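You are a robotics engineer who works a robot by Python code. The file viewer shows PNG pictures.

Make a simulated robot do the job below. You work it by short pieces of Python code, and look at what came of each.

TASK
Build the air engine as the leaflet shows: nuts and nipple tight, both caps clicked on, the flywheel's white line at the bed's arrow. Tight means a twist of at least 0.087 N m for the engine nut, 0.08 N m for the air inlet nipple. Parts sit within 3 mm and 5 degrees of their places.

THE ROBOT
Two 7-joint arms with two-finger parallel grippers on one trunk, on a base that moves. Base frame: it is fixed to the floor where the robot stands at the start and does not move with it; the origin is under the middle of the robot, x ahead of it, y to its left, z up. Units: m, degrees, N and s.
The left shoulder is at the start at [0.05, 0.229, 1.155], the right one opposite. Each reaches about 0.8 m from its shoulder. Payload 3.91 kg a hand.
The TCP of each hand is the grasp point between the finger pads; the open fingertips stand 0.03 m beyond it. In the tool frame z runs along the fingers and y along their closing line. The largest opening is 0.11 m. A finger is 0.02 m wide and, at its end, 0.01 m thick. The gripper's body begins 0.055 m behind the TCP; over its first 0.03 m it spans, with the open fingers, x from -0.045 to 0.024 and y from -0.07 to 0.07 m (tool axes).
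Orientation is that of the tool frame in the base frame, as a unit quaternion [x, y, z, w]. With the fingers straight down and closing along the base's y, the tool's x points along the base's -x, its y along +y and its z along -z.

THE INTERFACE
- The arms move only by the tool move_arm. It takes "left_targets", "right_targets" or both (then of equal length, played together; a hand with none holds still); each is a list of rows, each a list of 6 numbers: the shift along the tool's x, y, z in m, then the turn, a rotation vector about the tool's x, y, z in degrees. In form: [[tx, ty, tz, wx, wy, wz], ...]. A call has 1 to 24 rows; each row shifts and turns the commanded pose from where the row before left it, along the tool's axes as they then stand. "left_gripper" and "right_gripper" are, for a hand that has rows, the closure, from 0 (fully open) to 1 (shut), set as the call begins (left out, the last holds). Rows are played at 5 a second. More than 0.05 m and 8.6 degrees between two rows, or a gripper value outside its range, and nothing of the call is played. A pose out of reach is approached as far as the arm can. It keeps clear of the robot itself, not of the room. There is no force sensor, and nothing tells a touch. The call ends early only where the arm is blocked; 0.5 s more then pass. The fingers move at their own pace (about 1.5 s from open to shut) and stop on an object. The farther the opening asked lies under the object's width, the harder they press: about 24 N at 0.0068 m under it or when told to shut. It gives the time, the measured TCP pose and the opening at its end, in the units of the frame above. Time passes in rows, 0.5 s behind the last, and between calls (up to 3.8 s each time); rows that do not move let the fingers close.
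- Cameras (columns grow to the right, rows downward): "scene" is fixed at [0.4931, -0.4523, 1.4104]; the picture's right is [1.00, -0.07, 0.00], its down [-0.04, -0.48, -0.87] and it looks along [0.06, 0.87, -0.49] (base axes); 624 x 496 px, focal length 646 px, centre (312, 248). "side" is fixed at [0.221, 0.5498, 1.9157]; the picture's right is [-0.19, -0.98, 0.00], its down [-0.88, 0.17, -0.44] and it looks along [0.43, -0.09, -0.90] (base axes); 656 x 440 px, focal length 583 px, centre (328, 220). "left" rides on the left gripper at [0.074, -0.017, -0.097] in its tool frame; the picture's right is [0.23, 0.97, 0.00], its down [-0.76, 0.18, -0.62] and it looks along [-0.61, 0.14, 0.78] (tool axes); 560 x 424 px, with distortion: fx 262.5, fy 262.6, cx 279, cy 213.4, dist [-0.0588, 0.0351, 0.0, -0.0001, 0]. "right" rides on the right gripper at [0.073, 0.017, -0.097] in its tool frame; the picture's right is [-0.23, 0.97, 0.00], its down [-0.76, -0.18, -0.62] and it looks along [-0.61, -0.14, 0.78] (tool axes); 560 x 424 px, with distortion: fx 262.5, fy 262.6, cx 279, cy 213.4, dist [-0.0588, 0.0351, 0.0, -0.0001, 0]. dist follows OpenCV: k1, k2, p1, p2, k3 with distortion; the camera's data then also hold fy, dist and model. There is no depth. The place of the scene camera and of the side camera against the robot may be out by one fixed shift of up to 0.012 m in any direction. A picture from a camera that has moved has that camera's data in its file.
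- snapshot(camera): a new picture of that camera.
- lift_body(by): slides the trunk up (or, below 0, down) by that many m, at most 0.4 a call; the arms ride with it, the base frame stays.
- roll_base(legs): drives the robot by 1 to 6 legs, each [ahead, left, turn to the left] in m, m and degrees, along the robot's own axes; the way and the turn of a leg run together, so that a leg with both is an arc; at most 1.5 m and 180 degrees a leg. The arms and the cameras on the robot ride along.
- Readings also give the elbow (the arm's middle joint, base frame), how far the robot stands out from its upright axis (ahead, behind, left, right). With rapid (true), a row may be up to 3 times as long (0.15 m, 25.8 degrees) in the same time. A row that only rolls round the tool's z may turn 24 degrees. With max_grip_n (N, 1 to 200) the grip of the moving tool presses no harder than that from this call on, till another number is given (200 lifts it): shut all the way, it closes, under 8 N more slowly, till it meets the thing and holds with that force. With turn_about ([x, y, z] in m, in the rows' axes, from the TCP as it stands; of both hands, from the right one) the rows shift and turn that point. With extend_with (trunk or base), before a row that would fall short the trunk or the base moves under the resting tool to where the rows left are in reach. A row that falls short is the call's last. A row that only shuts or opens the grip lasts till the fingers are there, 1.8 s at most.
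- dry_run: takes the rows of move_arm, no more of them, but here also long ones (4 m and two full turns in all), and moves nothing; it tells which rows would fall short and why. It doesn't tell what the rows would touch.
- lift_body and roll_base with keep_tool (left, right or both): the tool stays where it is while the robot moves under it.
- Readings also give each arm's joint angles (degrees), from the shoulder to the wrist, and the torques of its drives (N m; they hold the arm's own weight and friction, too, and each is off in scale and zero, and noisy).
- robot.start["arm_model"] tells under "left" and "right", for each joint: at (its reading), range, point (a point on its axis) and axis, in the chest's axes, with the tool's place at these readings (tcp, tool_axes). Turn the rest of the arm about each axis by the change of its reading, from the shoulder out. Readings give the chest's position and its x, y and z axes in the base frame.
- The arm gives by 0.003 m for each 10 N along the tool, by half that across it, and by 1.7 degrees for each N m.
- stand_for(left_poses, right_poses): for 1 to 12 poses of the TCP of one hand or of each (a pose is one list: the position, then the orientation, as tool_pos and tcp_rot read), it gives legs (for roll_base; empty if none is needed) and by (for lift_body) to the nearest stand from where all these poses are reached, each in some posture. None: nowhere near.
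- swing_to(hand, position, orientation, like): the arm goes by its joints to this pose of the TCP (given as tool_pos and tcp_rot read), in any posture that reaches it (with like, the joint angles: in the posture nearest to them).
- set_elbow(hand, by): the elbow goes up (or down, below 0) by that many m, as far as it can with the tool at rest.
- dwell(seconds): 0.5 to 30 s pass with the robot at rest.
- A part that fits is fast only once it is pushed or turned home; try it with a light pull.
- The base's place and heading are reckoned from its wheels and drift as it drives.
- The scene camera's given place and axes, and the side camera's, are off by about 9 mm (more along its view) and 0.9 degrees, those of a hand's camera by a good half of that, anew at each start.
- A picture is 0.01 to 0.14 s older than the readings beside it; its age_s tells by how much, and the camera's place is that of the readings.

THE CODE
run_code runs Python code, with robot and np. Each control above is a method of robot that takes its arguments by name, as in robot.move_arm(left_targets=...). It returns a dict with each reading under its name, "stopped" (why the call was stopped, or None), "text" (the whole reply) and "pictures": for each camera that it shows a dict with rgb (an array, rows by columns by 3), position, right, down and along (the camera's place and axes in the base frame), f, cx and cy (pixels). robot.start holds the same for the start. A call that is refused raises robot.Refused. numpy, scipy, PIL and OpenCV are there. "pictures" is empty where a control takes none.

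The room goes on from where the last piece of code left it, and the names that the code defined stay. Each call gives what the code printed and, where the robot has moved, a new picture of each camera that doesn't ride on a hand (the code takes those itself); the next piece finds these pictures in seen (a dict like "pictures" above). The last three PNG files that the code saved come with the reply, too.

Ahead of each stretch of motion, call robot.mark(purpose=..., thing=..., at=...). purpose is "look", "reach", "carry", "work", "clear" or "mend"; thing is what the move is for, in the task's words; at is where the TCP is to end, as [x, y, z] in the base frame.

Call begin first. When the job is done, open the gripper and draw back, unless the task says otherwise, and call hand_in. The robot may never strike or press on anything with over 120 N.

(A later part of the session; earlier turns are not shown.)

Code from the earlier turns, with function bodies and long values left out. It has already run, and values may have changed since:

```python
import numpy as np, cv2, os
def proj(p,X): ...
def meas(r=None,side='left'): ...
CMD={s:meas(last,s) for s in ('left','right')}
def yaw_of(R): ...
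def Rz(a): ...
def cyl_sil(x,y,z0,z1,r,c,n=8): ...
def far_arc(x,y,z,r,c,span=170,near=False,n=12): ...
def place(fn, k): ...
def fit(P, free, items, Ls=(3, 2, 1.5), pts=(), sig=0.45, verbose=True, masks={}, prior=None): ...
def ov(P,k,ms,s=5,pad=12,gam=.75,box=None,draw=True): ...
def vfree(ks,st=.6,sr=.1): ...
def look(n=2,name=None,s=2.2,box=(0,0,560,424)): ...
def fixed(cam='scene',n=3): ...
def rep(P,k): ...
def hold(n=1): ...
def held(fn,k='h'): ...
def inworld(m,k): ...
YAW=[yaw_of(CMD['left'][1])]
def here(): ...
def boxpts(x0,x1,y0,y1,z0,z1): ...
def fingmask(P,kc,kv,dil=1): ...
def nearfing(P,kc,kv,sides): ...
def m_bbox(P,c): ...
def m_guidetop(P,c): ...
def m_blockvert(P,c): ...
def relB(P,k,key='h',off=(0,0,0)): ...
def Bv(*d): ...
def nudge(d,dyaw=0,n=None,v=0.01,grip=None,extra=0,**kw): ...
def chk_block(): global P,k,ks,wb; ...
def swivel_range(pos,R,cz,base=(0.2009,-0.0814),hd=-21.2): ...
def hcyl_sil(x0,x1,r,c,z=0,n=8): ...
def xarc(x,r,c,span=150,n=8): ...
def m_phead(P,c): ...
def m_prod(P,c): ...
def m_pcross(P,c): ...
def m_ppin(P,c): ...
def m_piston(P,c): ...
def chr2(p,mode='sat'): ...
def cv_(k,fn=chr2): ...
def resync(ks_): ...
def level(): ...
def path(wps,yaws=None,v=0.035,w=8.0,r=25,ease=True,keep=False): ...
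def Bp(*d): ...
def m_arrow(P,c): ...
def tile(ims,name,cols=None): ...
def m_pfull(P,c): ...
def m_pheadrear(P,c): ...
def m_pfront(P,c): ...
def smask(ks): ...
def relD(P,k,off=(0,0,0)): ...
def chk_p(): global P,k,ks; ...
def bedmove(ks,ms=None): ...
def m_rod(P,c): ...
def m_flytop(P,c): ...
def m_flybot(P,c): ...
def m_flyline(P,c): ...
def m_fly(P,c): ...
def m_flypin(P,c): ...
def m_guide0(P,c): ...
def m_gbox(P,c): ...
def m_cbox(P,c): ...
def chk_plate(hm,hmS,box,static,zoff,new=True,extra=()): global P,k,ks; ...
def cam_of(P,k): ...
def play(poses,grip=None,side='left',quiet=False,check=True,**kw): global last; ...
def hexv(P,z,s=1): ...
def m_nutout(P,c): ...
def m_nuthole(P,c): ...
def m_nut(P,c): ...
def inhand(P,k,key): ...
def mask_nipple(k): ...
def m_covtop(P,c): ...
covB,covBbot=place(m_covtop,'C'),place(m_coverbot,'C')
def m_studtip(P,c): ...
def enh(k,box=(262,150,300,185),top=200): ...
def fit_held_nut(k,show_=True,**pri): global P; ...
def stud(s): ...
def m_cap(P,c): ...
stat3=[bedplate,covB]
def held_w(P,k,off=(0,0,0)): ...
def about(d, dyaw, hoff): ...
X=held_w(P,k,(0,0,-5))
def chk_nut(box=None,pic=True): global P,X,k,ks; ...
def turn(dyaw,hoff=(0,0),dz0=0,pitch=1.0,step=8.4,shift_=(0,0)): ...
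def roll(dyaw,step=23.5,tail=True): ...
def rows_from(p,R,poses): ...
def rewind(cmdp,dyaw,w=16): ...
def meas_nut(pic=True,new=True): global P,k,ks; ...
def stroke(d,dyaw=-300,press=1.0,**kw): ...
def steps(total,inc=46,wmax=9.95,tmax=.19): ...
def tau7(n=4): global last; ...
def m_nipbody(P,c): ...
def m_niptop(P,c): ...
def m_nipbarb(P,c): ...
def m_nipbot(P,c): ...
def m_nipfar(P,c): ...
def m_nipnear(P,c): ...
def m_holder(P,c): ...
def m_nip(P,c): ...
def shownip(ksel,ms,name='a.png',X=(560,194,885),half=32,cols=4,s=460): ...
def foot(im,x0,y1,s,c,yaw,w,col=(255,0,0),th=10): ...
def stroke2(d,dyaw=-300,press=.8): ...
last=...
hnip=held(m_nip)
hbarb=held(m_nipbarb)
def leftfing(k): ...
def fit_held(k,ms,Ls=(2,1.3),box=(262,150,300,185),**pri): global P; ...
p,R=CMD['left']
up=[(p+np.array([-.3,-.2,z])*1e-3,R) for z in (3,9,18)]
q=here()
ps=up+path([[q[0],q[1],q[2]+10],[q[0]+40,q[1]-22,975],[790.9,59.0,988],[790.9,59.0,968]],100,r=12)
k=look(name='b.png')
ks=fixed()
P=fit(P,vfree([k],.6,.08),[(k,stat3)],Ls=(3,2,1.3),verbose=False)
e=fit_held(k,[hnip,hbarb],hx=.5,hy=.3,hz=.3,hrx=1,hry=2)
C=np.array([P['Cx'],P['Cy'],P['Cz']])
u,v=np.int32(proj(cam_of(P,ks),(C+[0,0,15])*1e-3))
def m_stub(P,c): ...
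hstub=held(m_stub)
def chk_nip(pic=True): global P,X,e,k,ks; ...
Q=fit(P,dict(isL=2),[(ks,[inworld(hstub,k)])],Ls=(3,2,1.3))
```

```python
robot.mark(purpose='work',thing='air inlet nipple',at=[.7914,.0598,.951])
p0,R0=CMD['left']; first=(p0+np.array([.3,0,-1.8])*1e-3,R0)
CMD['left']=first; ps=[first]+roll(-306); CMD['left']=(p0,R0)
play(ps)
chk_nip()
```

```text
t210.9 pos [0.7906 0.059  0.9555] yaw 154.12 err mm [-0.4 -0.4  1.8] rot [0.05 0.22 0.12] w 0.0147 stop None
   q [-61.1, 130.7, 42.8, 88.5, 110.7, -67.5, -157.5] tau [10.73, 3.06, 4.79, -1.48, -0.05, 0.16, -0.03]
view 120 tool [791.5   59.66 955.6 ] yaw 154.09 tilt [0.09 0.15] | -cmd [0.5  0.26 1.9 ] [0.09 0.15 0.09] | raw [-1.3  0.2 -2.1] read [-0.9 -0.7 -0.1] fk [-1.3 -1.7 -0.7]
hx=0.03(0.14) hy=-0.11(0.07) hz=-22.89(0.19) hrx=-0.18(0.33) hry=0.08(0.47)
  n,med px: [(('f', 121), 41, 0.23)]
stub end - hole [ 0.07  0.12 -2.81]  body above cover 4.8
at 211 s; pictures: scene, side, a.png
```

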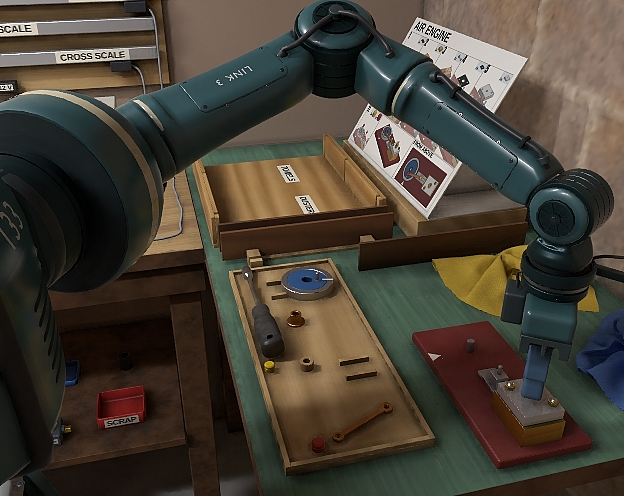

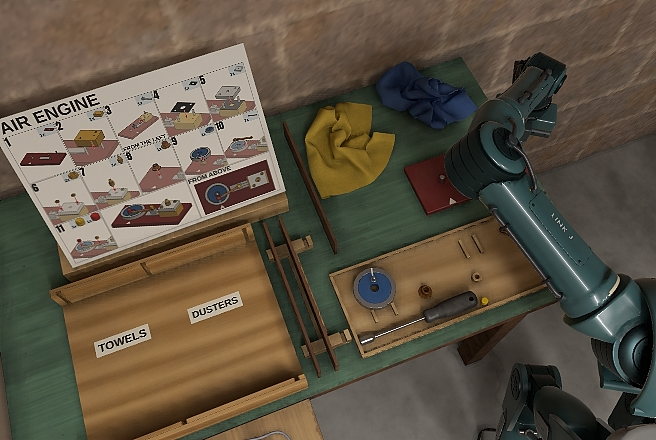

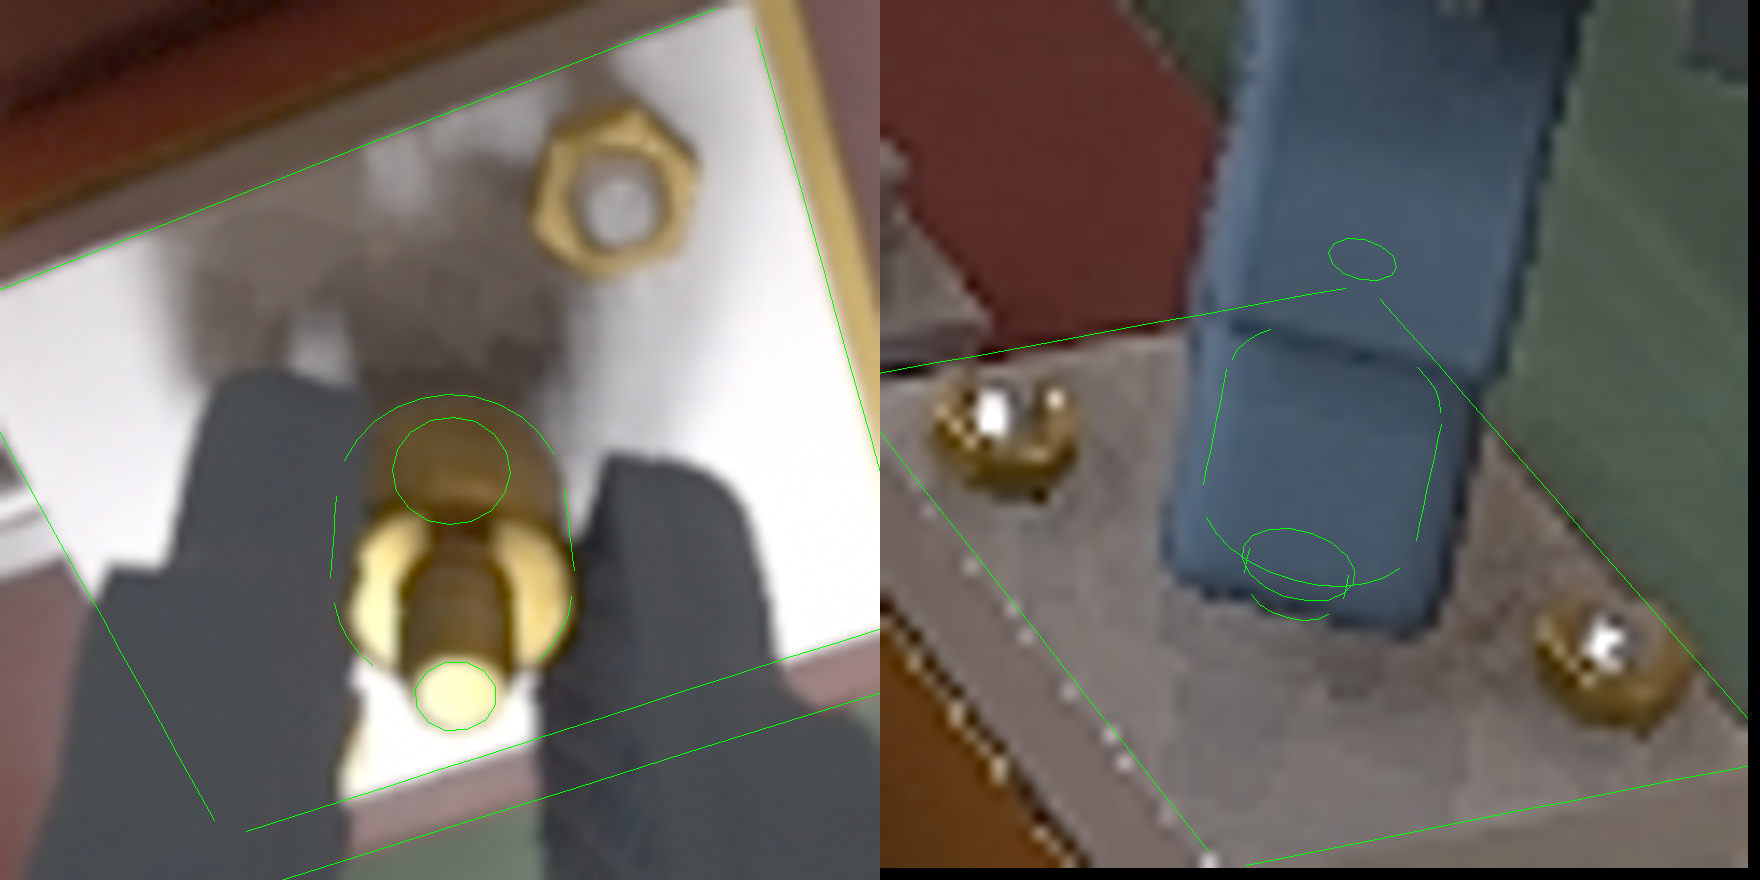

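```python
rewind([791.0,59.3,954.0],306,w=22)
P.update(Ix=791.4,Iy=59.8,Iz=P['Cz']+P['iH']+4.2,Ia=0,Irx=0,Iry=0)
nipI=place(m_nip,'I'); barbI=place(m_nipbarb,'I')
def meas_nip(pic=True):
    global P,k,ks,e
    k=look(); ks=fixed()
    P=fit(P,vfree([k],.6,.08),[(k,stat3)],Ls=(3,2,1.3),verbose=False); rep(P,k)
    e=enh(k); P.update(Ix=791.4,Iy=59.8,Irx=0,Iry=0)
    P=fit(P,dict(Ix=.2,Iy=.2,Iz=1.5,Irx=.5,Iry=.5),[(e,[nipI,barbI]),(ks,[nipI,barbI])],Ls=(2,1.3),masks={ks:fingmask(P,ks,k,0),e:leftfing(k)})
    inhand(P,k,'I'); print('gap under body',round(P['Iz']-P['iH']-P['Cz'],2))
    u,v=np.int32(proj(cam_of(P,ks),(C+[0,0,10])*1e-3))
    if pic: tile([ov(P,k,stat3+[nipI],s=8,box=(225,95,335,205),gam=.6),ov(P,ks,[nipI,covB],s=14,box=(u-30,v-32,u+32,v+30))],'a.png')
meas_nip()
```

```text
t214.9 pos [0.7899 0.0599 0.9532] yaw 100.14 err mm [-1.1  0.6 -0.8] rot [-0.09  0.07  0.14] w 0.0221 stop None
   q [-53.1, 138.9, 26.2, 88.6, 123.5, -58.1, 143.1] tau [12.8, 4.55, 4.0, -2.75, 0.01, 0.09, 0.04]
view 122 tool [790.51  60.6  953.77] yaw 100.15 tilt [0.03 0.27] | -cmd [-0.49  1.3  -0.23] [0.03 0.27 0.15] | raw [-0.1 -2.  -0.2] read [-0.6 -0.7 -0.6] fk [-0.5 -1.4  0.3]
Ix=791.07(0.07) Iy=59.80(0.12) Iz=931.57(0.23) Irx=0.35(0.36) Iry=-0.22(0.33)
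  n,med px: [(123, 46, 0.26), ('scene_64', 19, 0.16)]
I in hand [ -0.92  -0.52 -22.2 ] angle -100.2
gap under body 3.66
at 215 s; pictures: scene, side, a.png
```

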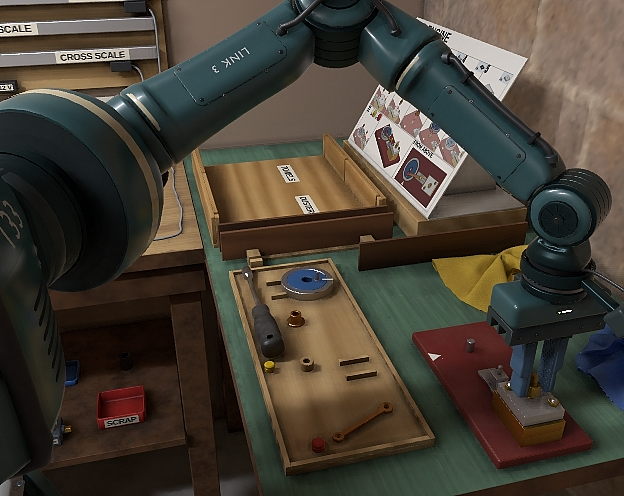

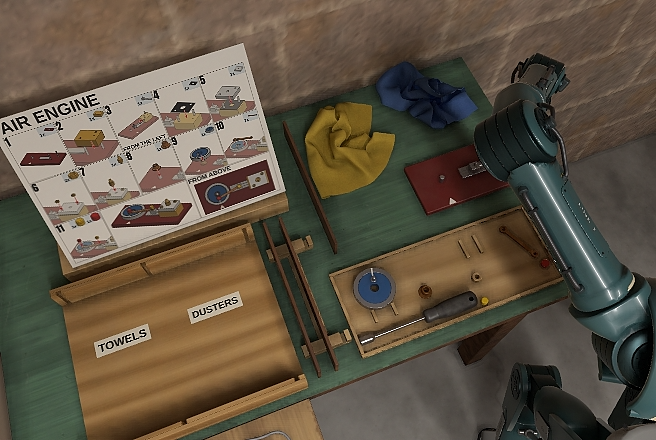

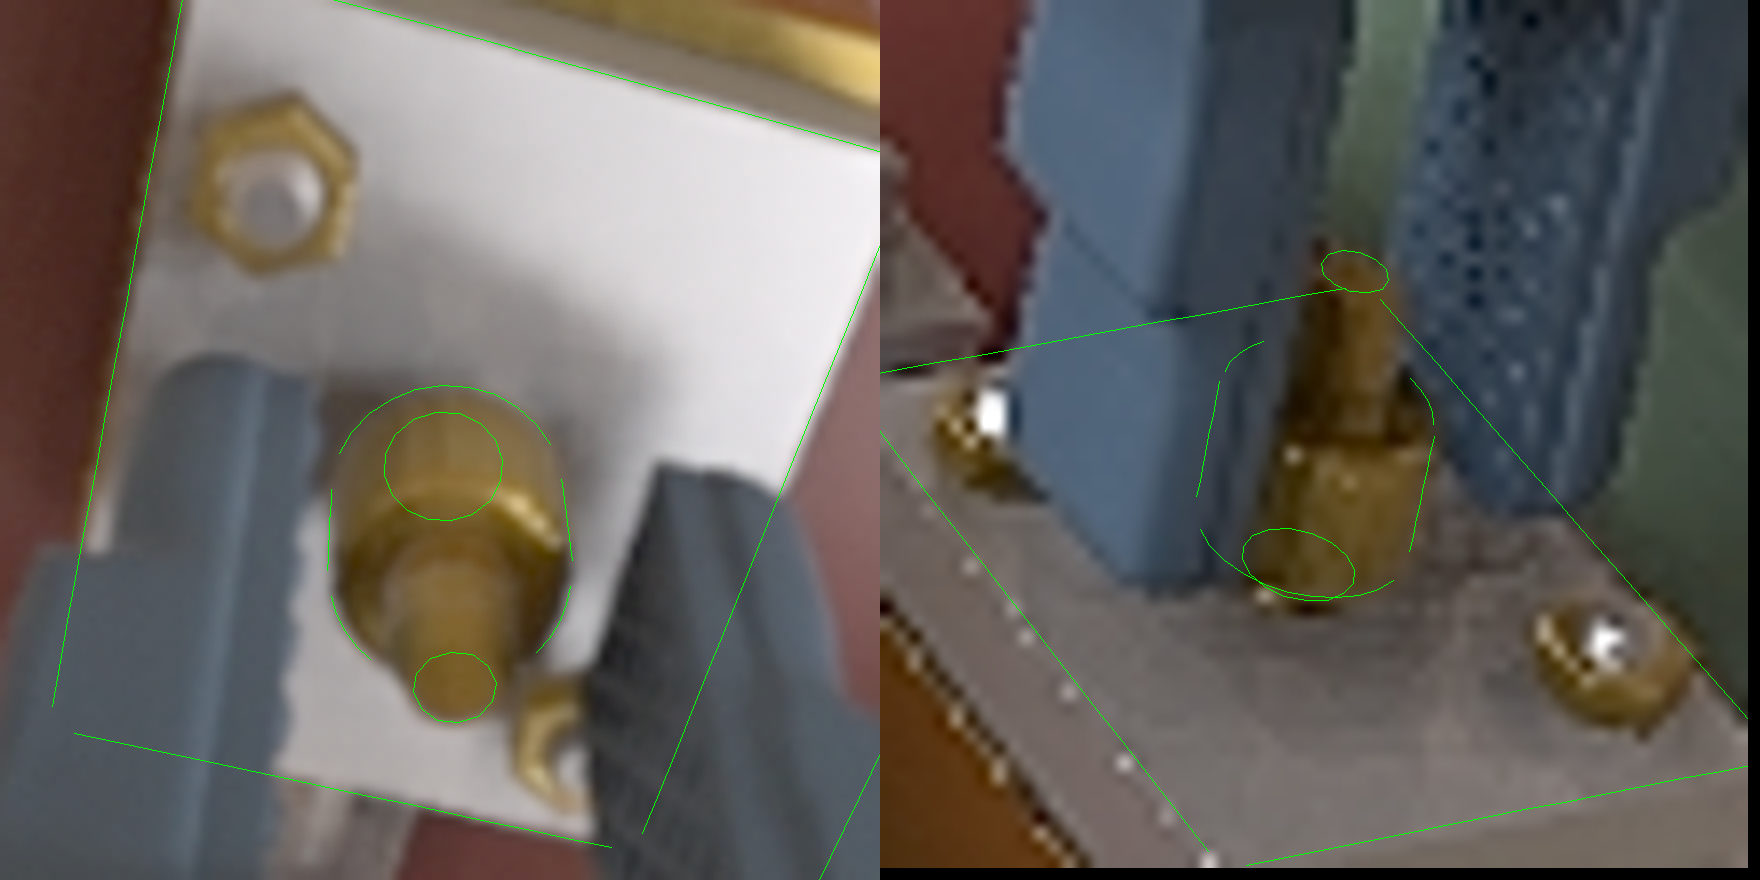

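```python
def stroke3(dyaw=-306,d=(0,0,-1.0)):
    play(hold(1),grip=1.0,quiet=True)
    assert .014<last['left_width']<.0165,last['left_width']
    p0,R0=CMD['left']; first=(p0+np.array(d)*1e-3,Rz(-8)@R0); YAW[0]-=8
    CMD['left']=first; ps=[first]+roll(dyaw+8); CMD['left']=(p0,R0)
    return play(ps)
stroke3()
rewind([791.2,58.9,953.2],306,w=22)
P['Iz']-=1
meas_nip()
```

```text
t218.8 pos [0.7882 0.059  0.9535] yaw 153.99 err mm [-2.8 -0.3  0.5] rot [ 0.05  0.22 -0.02] w 0.0144 stop None
   q [-61.3, 130.6, 42.9, 88.6, 110.5, -67.4, -157.4] tau [10.92, 3.74, 4.51, -1.4, -0.08, 0.02, -0.06]
t222.6 pos [0.7925 0.0593 0.9528] yaw 100.30 err mm [ 1.3  0.4 -0.4] rot [0.06 0.25 0.3 ] w 0.0226 stop None
   q [-53.0, 139.4, 25.9, 88.3, 124.2, -57.9, 143.1] tau [12.14, 4.57, 4.03, -2.94, 0.04, 0.17, 0.01]
view 124 tool [791.58  59.84 952.6 ] yaw 100.48 tilt [0.03 0.33] | -cmd [ 0.38  0.94 -0.6 ] [0.03 0.33 0.48] | raw [-0.7  0.2 -0.2] read [ 0.9 -0.5  0.2] fk [-0.9 -2.7 -0. ]
Ix=791.14(0.07) Iy=59.77(0.13) Iz=930.63(0.25) Irx=0.39(0.36) Iry=0.10(0.31)
  n,med px: [(125, 54, 0.24), ('scene_65', 17, 0.51)]
I in hand [ -0.02   0.32 -21.97] angle -100.5
gap under body 2.73
at 223 s; pictures: scene, side, a.png
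```

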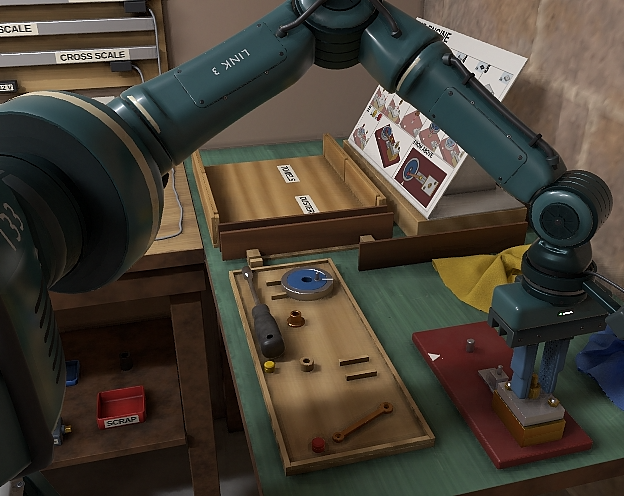

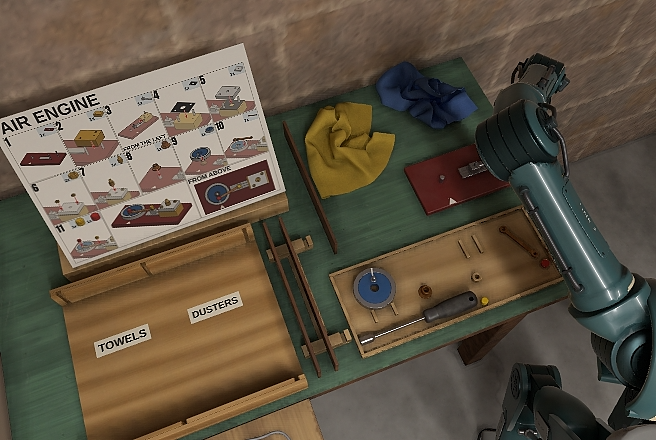

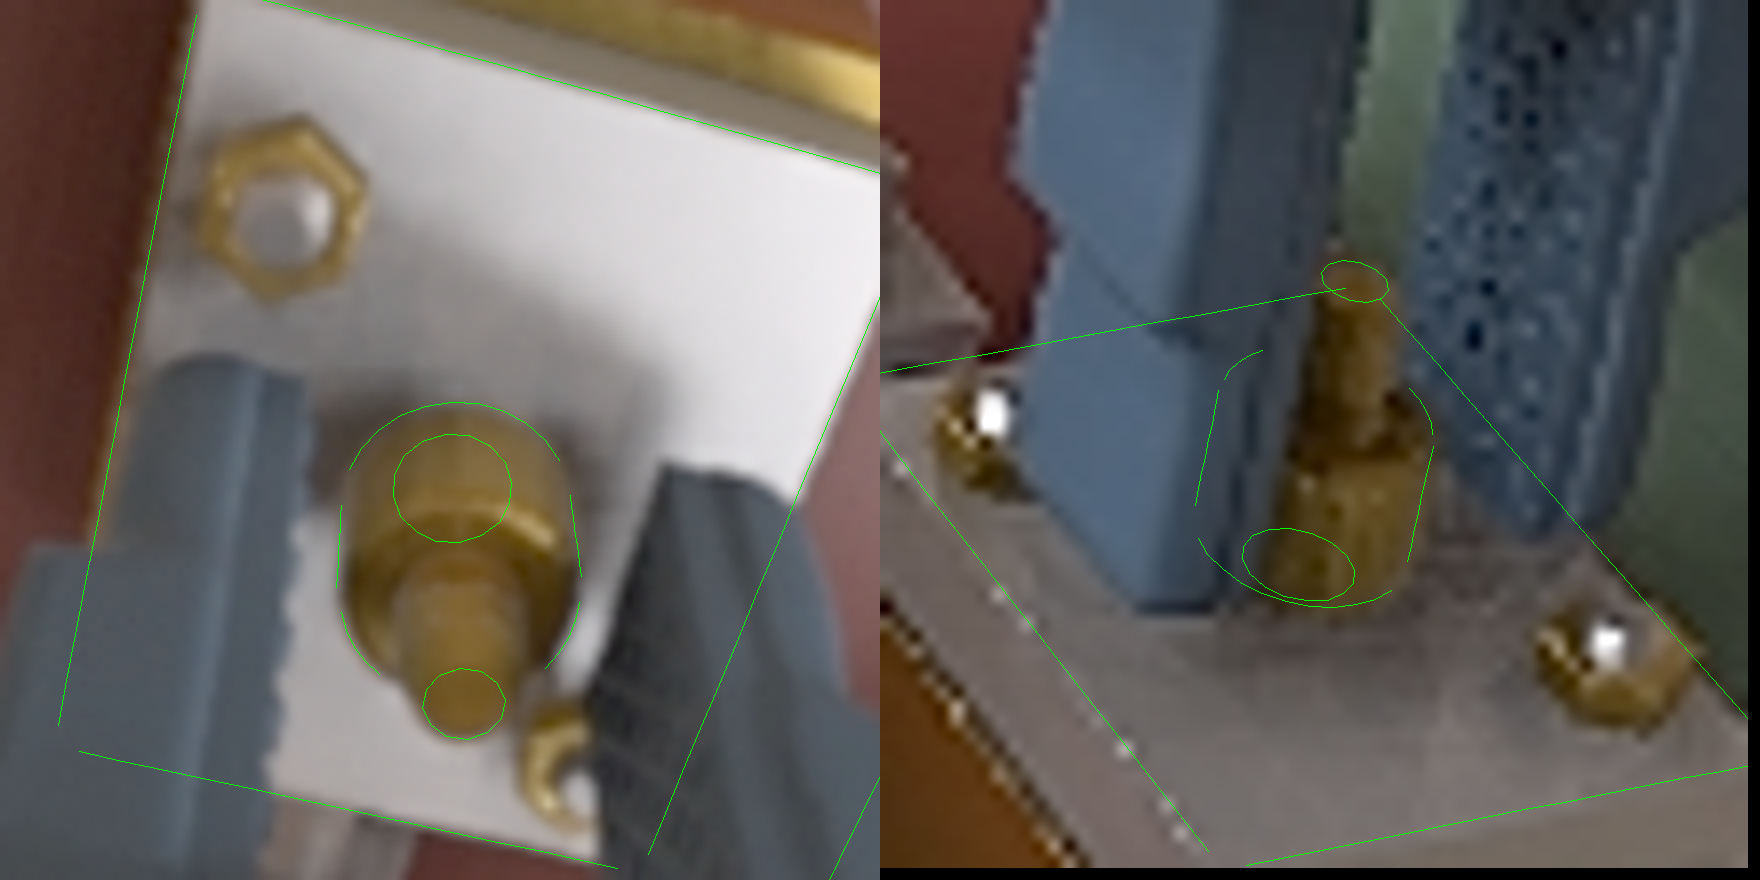

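```python
stroke3()
rewind([791.2,59.0,953.2],306,w=22)
P['Iz']-=1
meas_nip()
```

```text
t226.4 pos [0.7901 0.0576 0.9512] yaw 153.87 err mm [-1.1 -1.3 -1. ] rot [ 0.25  0.06 -0.13] w 0.0147 stop None
   q [-62.3, 130.4, 44.0, 88.5, 109.5, -67.7, -157.1] tau [12.0, 3.02, 5.6, -2.26, -0.18, 0.03, -0.07]
t230.2 pos [0.7922 0.0577 0.9534] yaw 100.46 err mm [ 1.  -1.3  0.2] rot [0.29 0.35 0.46] w 0.0214 stop None
   q [-52.7, 141.1, 23.8, 87.6, 126.6, -56.8, 141.8] tau [12.92, 3.94, 3.57, -3.01, -0.04, -0.05, -0.01]
view 126 tool [792.85  59.09 952.87] yaw 100.41 tilt [0.27 0.48] | -cmd [ 1.65  0.09 -0.33] [0.28 0.48 0.41] | raw [-0.1  0.2  0.6] read [-0.6 -1.4  0.5] fk [-0.   0.2 -0. ]
Ix=791.20(0.07) Iy=59.85(0.12) Iz=929.62(0.24) Irx=0.23(0.37) Iry=-0.03(0.32)
  n,med px: [(127, 46, 0.26), ('scene_66', 20, 0.29)]
I in hand [  0.9    1.31 -23.27] angle -100.4
gap under body 1.71
at 230 s; pictures: scene, side, a.png
```

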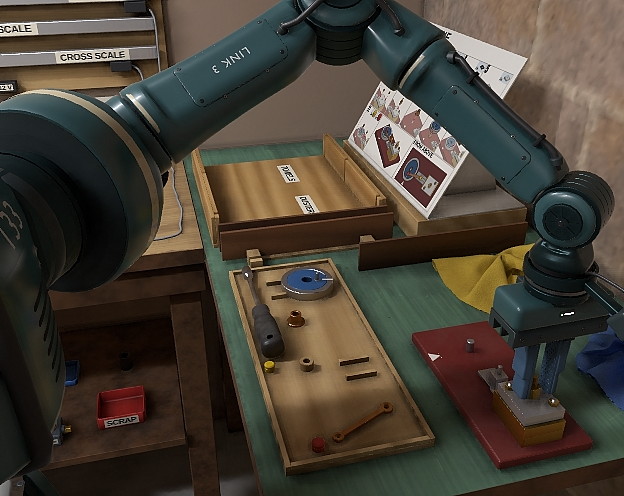

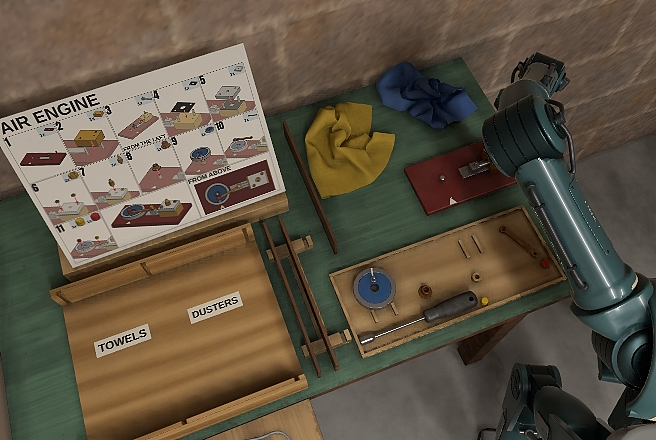

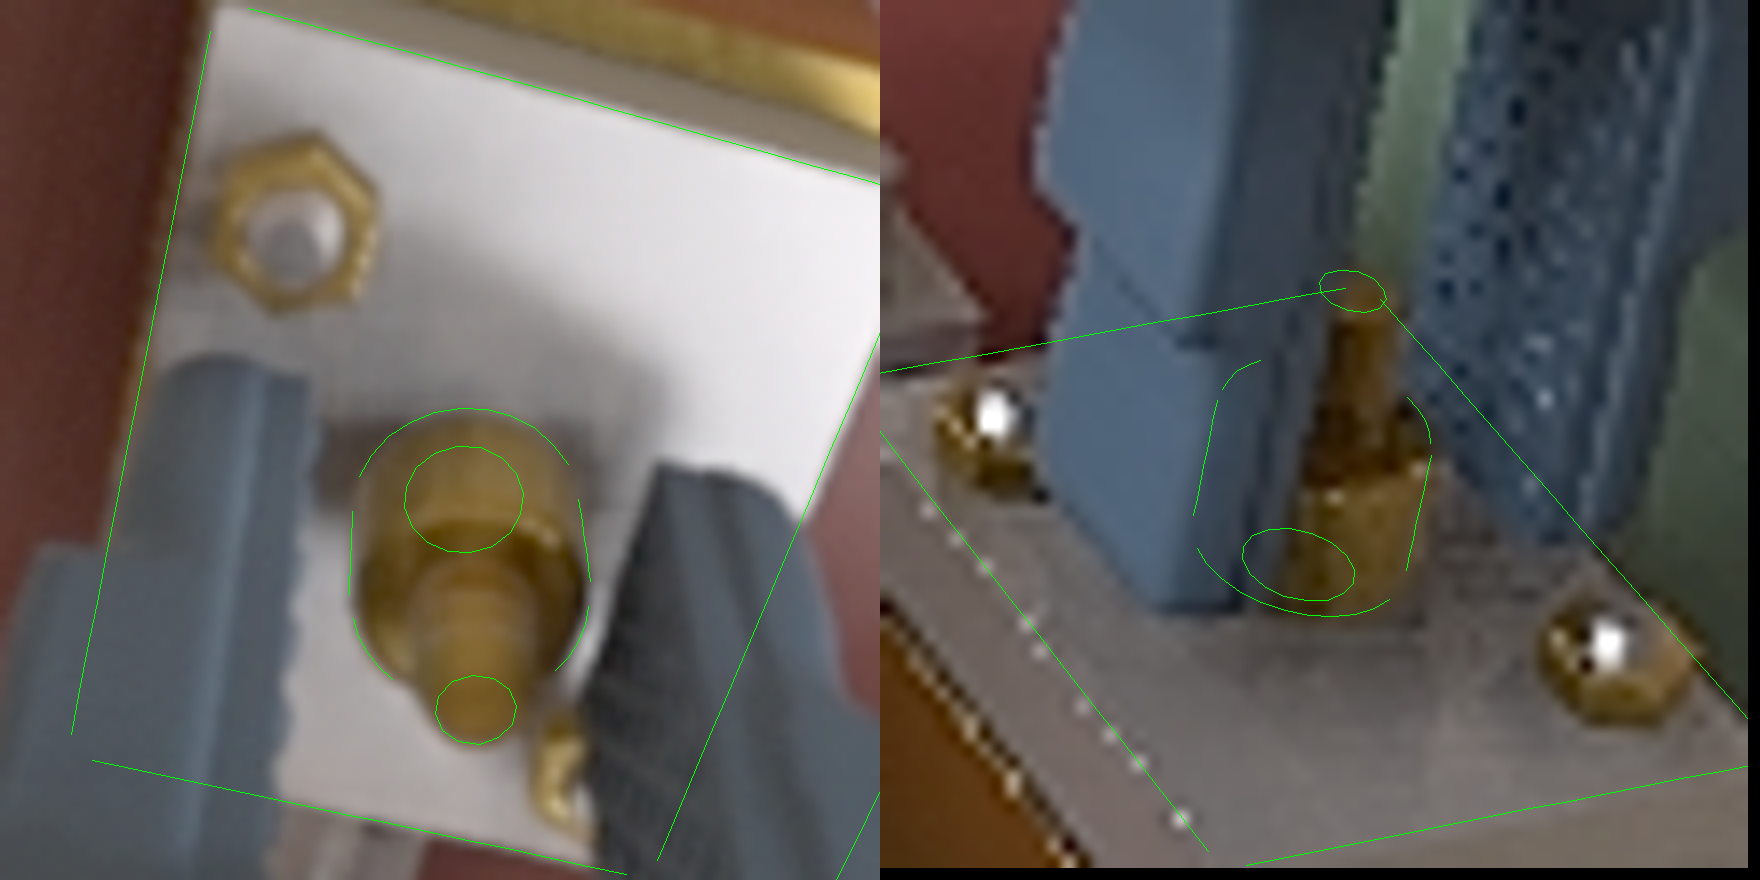

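```python
stroke3(-200,d=(-.5,.3,-.6))
if last['left_joint torques'][6]>-.15: print(steps(106,36,wmax=17,tmax=.15))
meas_nip(); Q=bedmove(ks)
```

```text
t233.7 pos [0.791  0.0592 0.9532] yaw -100.07 err mm [ 0.3 -0.1  0.6] rot [ 0.12  0.4  -0.07] w 0.0148 stop None
   q [-60.7, 131.5, 41.3, 88.2, 111.8, -66.5, -52.1] tau [15.1, 3.6, 5.88, -2.39, -0.14, -0.15, 0.05]
  yaw -136 lag 0.16 w 14.8 tau7 -0.02 z 953.0
  yaw -172 lag 0.15 w 14.8 tau7 -0.05 z 953.0
  yaw -206 lag -0.01 w 14.8 tau7 -0.08 z 952.9
False
view 128 tool [792.18  59.45 952.16] yaw 153.86 tilt [-0.12  0.21] | -cmd [ 1.48  0.15 -0.44] [-0.12  0.21 -0.14] | raw [-0.6 -1.1 -1.1] read [-1.1 -0.4  0.7] fk [-0.7 -0.7 -1.6]
Ix=791.41(0.19) Iy=59.74(0.13) Iz=929.71(0.40) Irx=0.06(0.43) Iry=0.12(0.46)
  n,med px: [(129, 20, 0.31)]
I in hand [  0.76   0.   -22.45] angle -153.9
gap under body 1.8
bed moved [-0.32 -0.24  0.12]
at 236 s; pictures: scene, side, a.png
```

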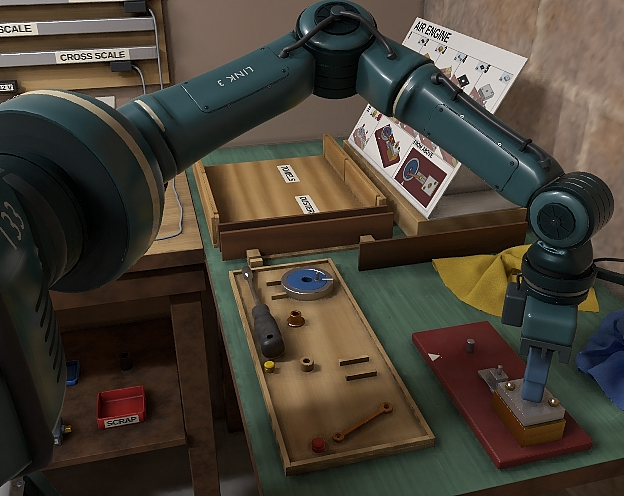

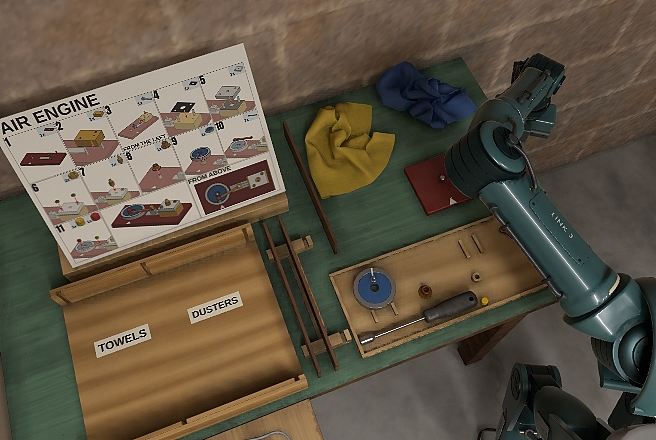

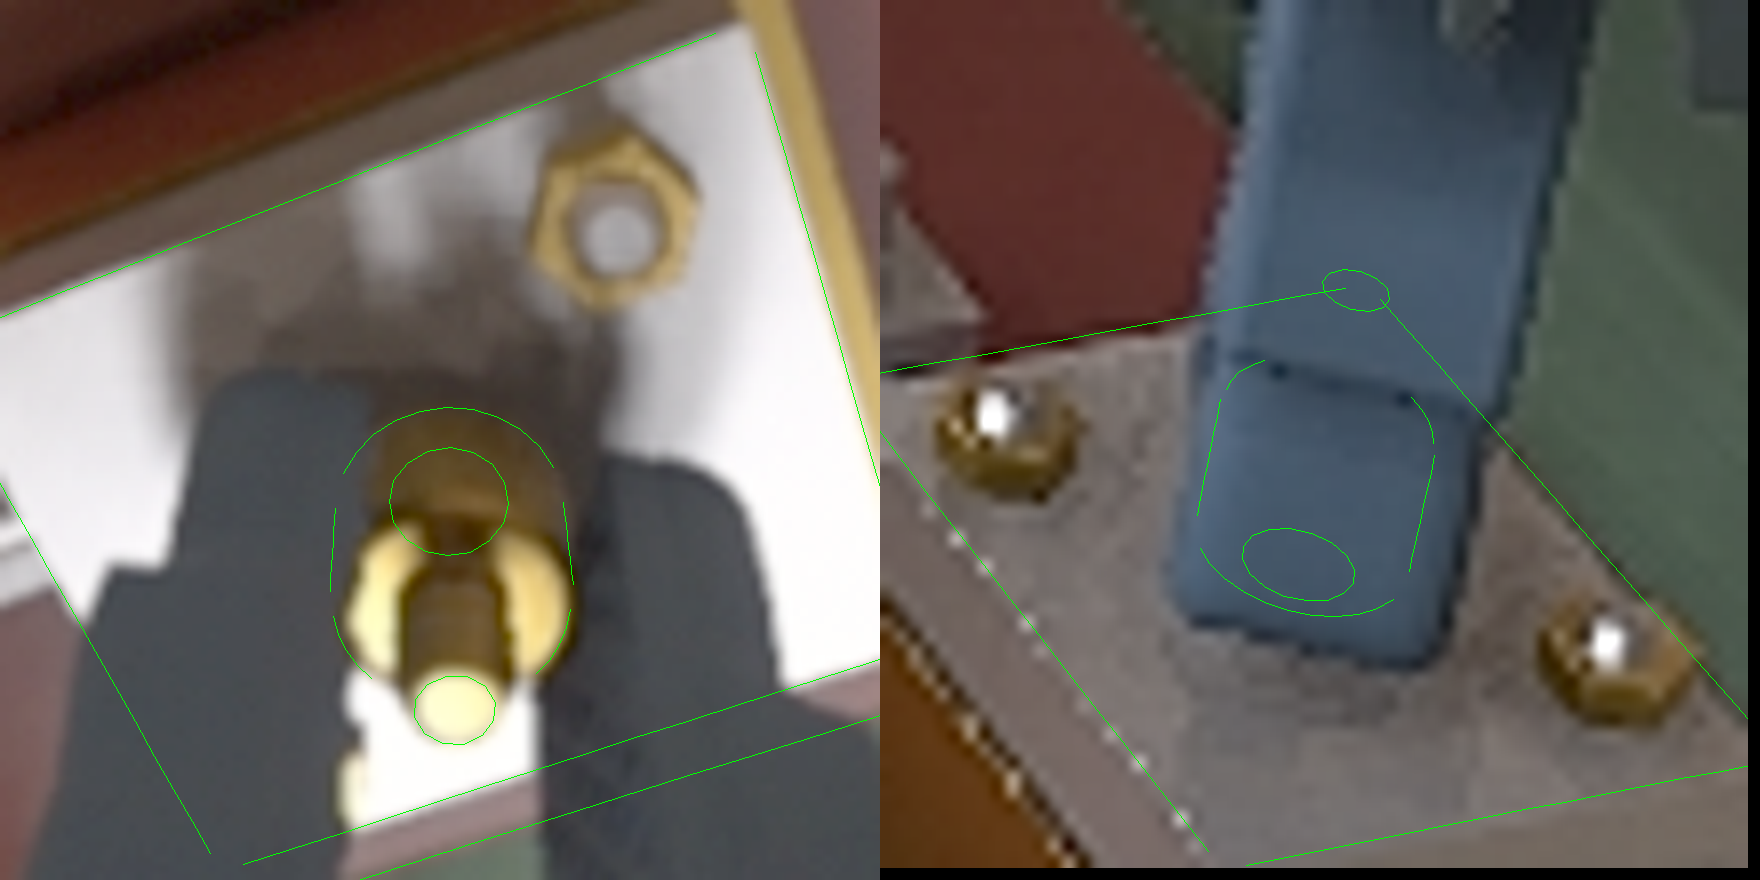

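```python
rewind([790.9,59.2,953.0],306,w=22)
P['Iz']=928.7
meas_nip()
```

```text
t240.7 pos [0.7893 0.0596 0.9535] yaw 100.39 err mm [-1.6  0.4  0.5] rot [-0.03  0.32  0.39] w 0.0217 stop None
   q [-52.6, 139.9, 24.8, 88.5, 125.1, -57.2, 142.6] tau [12.7, 3.57, 3.84, -2.5, -0.03, 0.13, -0.03]
view 130 tool [790.1   59.77 953.43] yaw 100.30 tilt [0.03 0.41] | -cmd [-0.8   0.57  0.43] [0.03 0.41 0.3 ] | raw [ 0.2 -1.7 -1.1] read [-0.8 -0.2  0.1] fk [-0.  -1.2 -0.2]
Ix=791.13(0.08) Iy=59.77(0.13) Iz=928.50(0.24) Irx=0.09(0.37) Iry=-0.30(0.37)
  n,med px: [(131, 42, 0.37), ('scene_68', 22, 0.37)]
I in hand [ -0.23  -1.19 -24.92] angle -100.3
gap under body 0.6
at 241 s; pictures: scene, side, a.png
```

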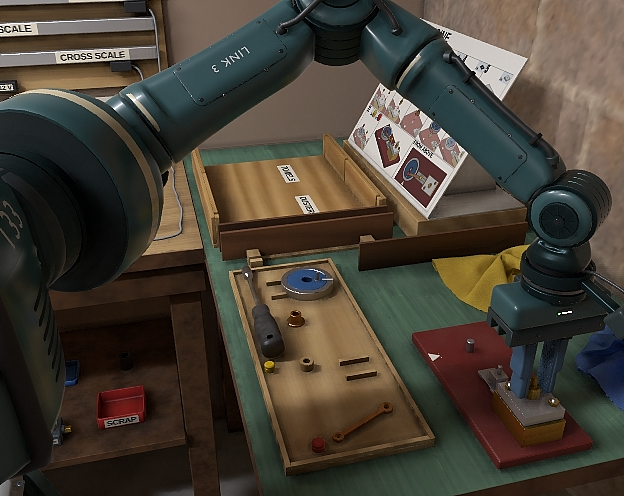

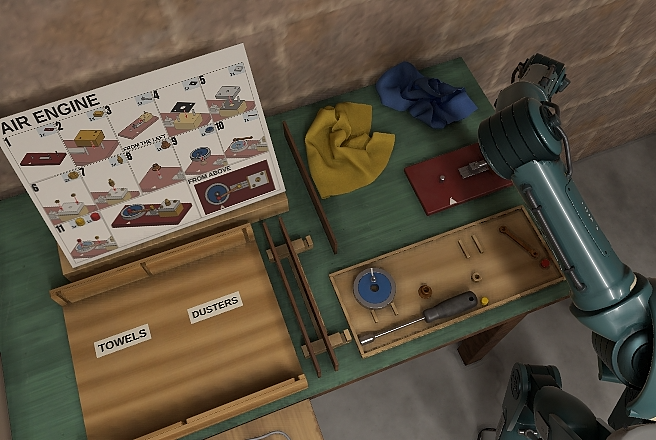

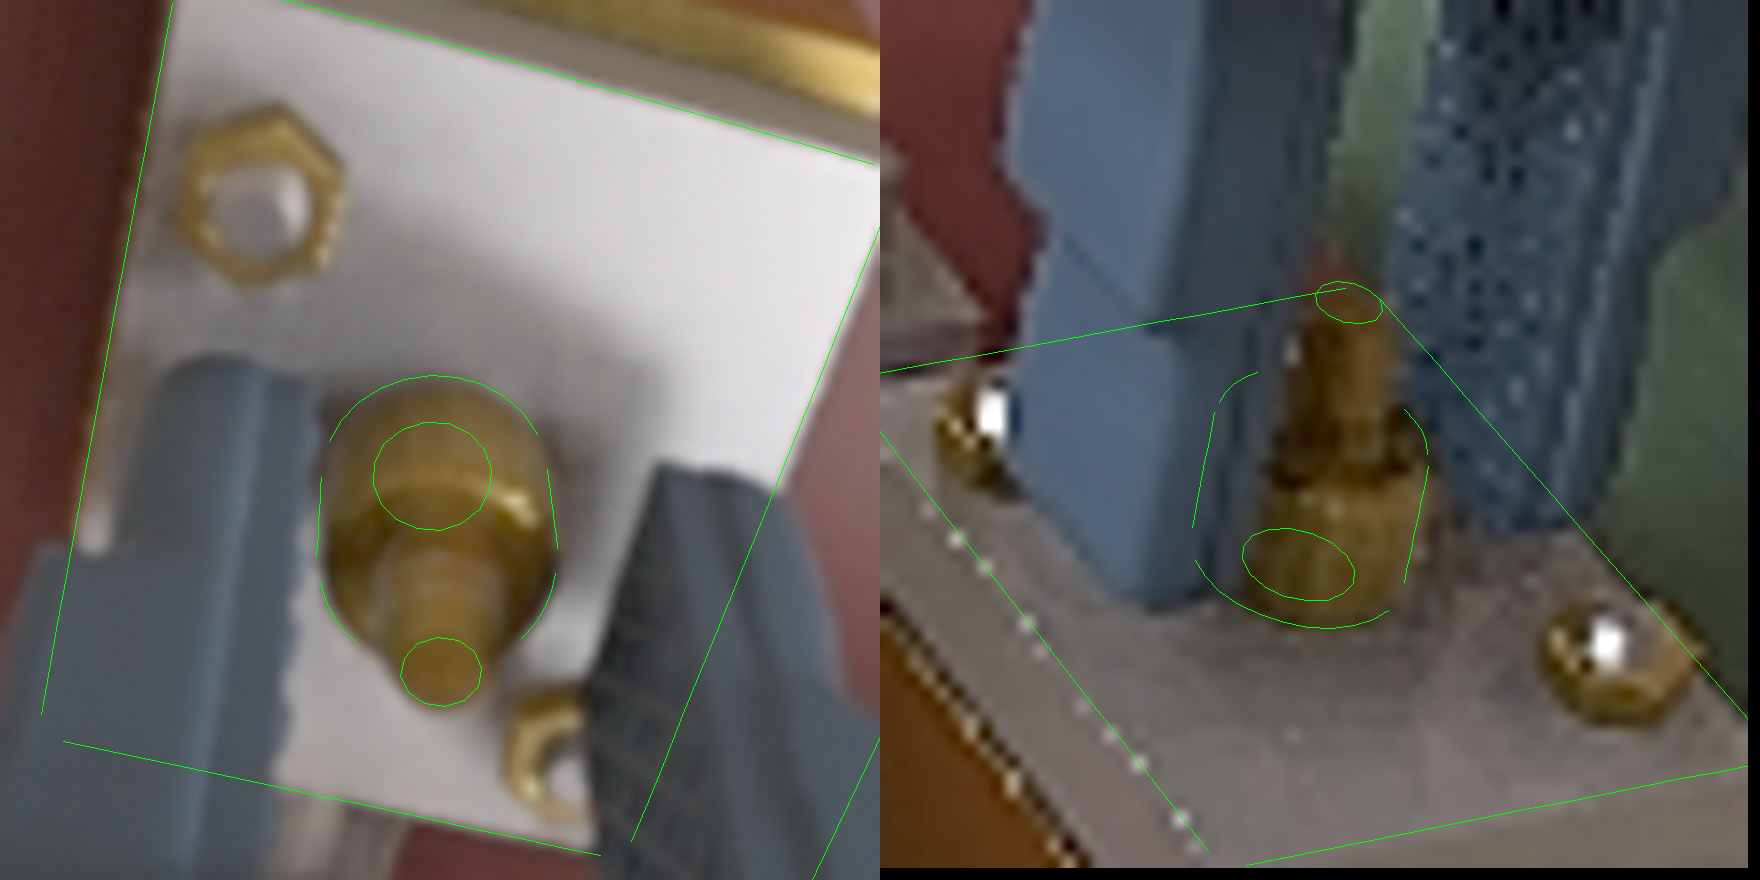

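```python
nudge([.6,0,-1.1],n=1,quiet=True)
play(hold(1),grip=1.0)
print(steps(300,44,wmax=17,tmax=.145))
meas_nip(); Q=bedmove(ks)
```

```text
t242.0 pos [0.7925 0.0594 0.9522] yaw 99.98 err mm [1.  0.2 0.3] rot [-0.03  0.32 -0.02] w 0.0145 stop None
   q [-52.9, 139.9, 24.9, 88.2, 125.1, -57.1, 142.1] tau [12.66, 3.87, 4.27, -2.69, 0.03, 0.0, 0.0]
  yaw 56 lag -0.05 w 14.5 tau7 -0.04 z 952.0
  yaw 12 lag -0.07 w 14.5 tau7 -0.07 z 951.8
  yaw -32 lag 0.06 w 14.5 tau7 -0.08 z 951.4
  yaw -76 lag 0.06 w 14.5 tau7 -0.04 z 951.2
  yaw -120 lag 0.26 w 14.5 tau7 -0.02 z 951.7
  yaw -164 lag 0.21 w 14.5 tau7 -0.11 z 953.5
  yaw -200 lag -0.04 w 14.3 tau7 -0.01 z 953.2
False
view 132 tool [791.96  59.58 953.94] yaw 159.94 tilt [0.13 0.23] | -cmd [0.46 0.38 2.04] [ 0.13  0.23 -0.06] | raw [ 1.3 -0.6 -1.5] read [-0.8 -0.9 -0.7] fk [-1.2 -0.8 -0.8]
Ix=791.09(0.15) Iy=59.57(0.13) Iz=927.64(0.29) Irx=-0.05(0.44) Iry=-0.30(0.46)
  n,med px: [(133, 16, 0.27), ('scene_69', 6, 0.36)]
I in hand [  0.69   0.33 -26.3 ] angle -159.9
gap under body -0.26
bed moved [-0.33 -0.24  0.1 ]
at 249 s; pictures: scene, side, a.png
```

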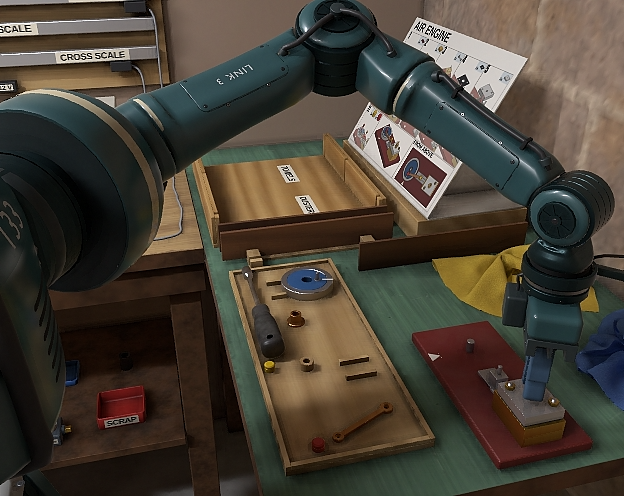

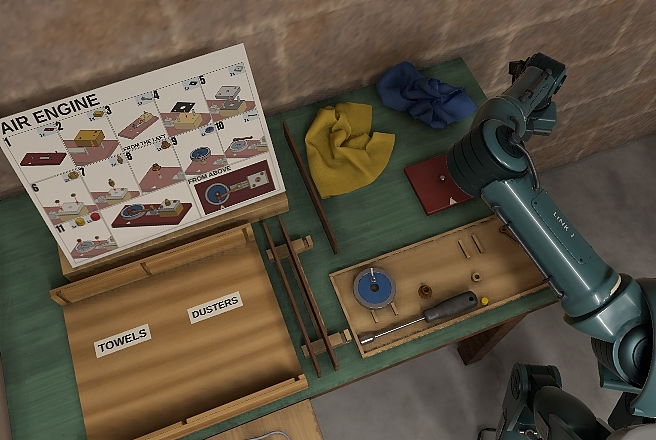

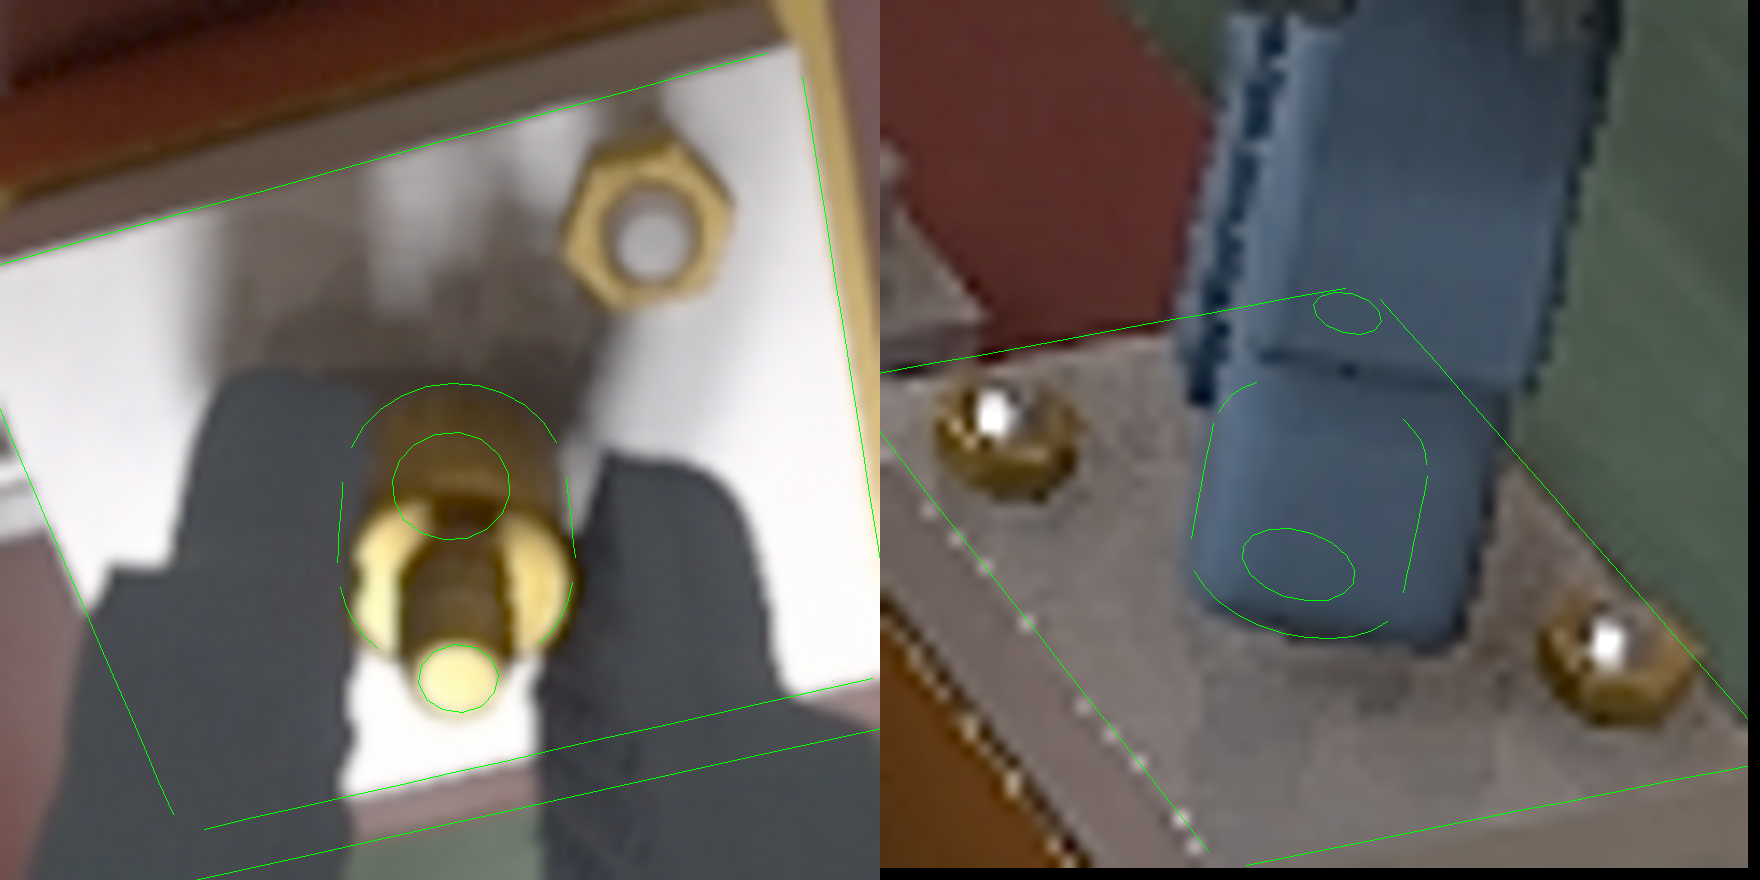

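```python
for i in range(3):
    r=nudge([0,0,-.5],dyaw=-4,n=1,quiet=True)
    print('yaw',YAW[0],'lag %.2f'%((yaw_of(meas()[1])-YAW[0]+180)%360-180),'w',r['left_width'],'tau7',r['left_joint torques'][6],'z',r['left_tool_pos'][2],'q7',r['left_joint angles'][6])
meas_nip(); Q=bedmove(ks)
```

```text
yaw -204 lag 0.35 w 0.0143 tau7 -0.09 z 0.9532 q7 -155.6
yaw -208 lag 0.46 w 0.0144 tau7 -0.03 z 0.9543 q7 -159.6
yaw -212 lag 0.42 w 0.0147 tau7 -0.11 z 0.9541 q7 -163.5
view 134 tool [793.    58.77 953.87] yaw 148.35 tilt [0.14 0.22] | -cmd [ 1.5  -0.43  3.47] [0.14 0.22 0.35] | raw [ 1.2  0.6 -1.2] read [-1.8 -0.6  0.2] fk [-1.3 -0.8 -1.4]
Ix=791.16(0.15) Iy=59.79(0.10) Iz=927.43(0.28) Irx=0.12(0.38) Iry=-0.24(0.47)
  n,med px: [(135, 19, 0.4), ('scene_70', 6, 0.47)]
I in hand [  1.99   0.1  -26.44] angle -148.3
gap under body -0.47
bed moved [-0.28 -0.23  0.1 ]
at 250 s; pictures: scene, side, a.png
```

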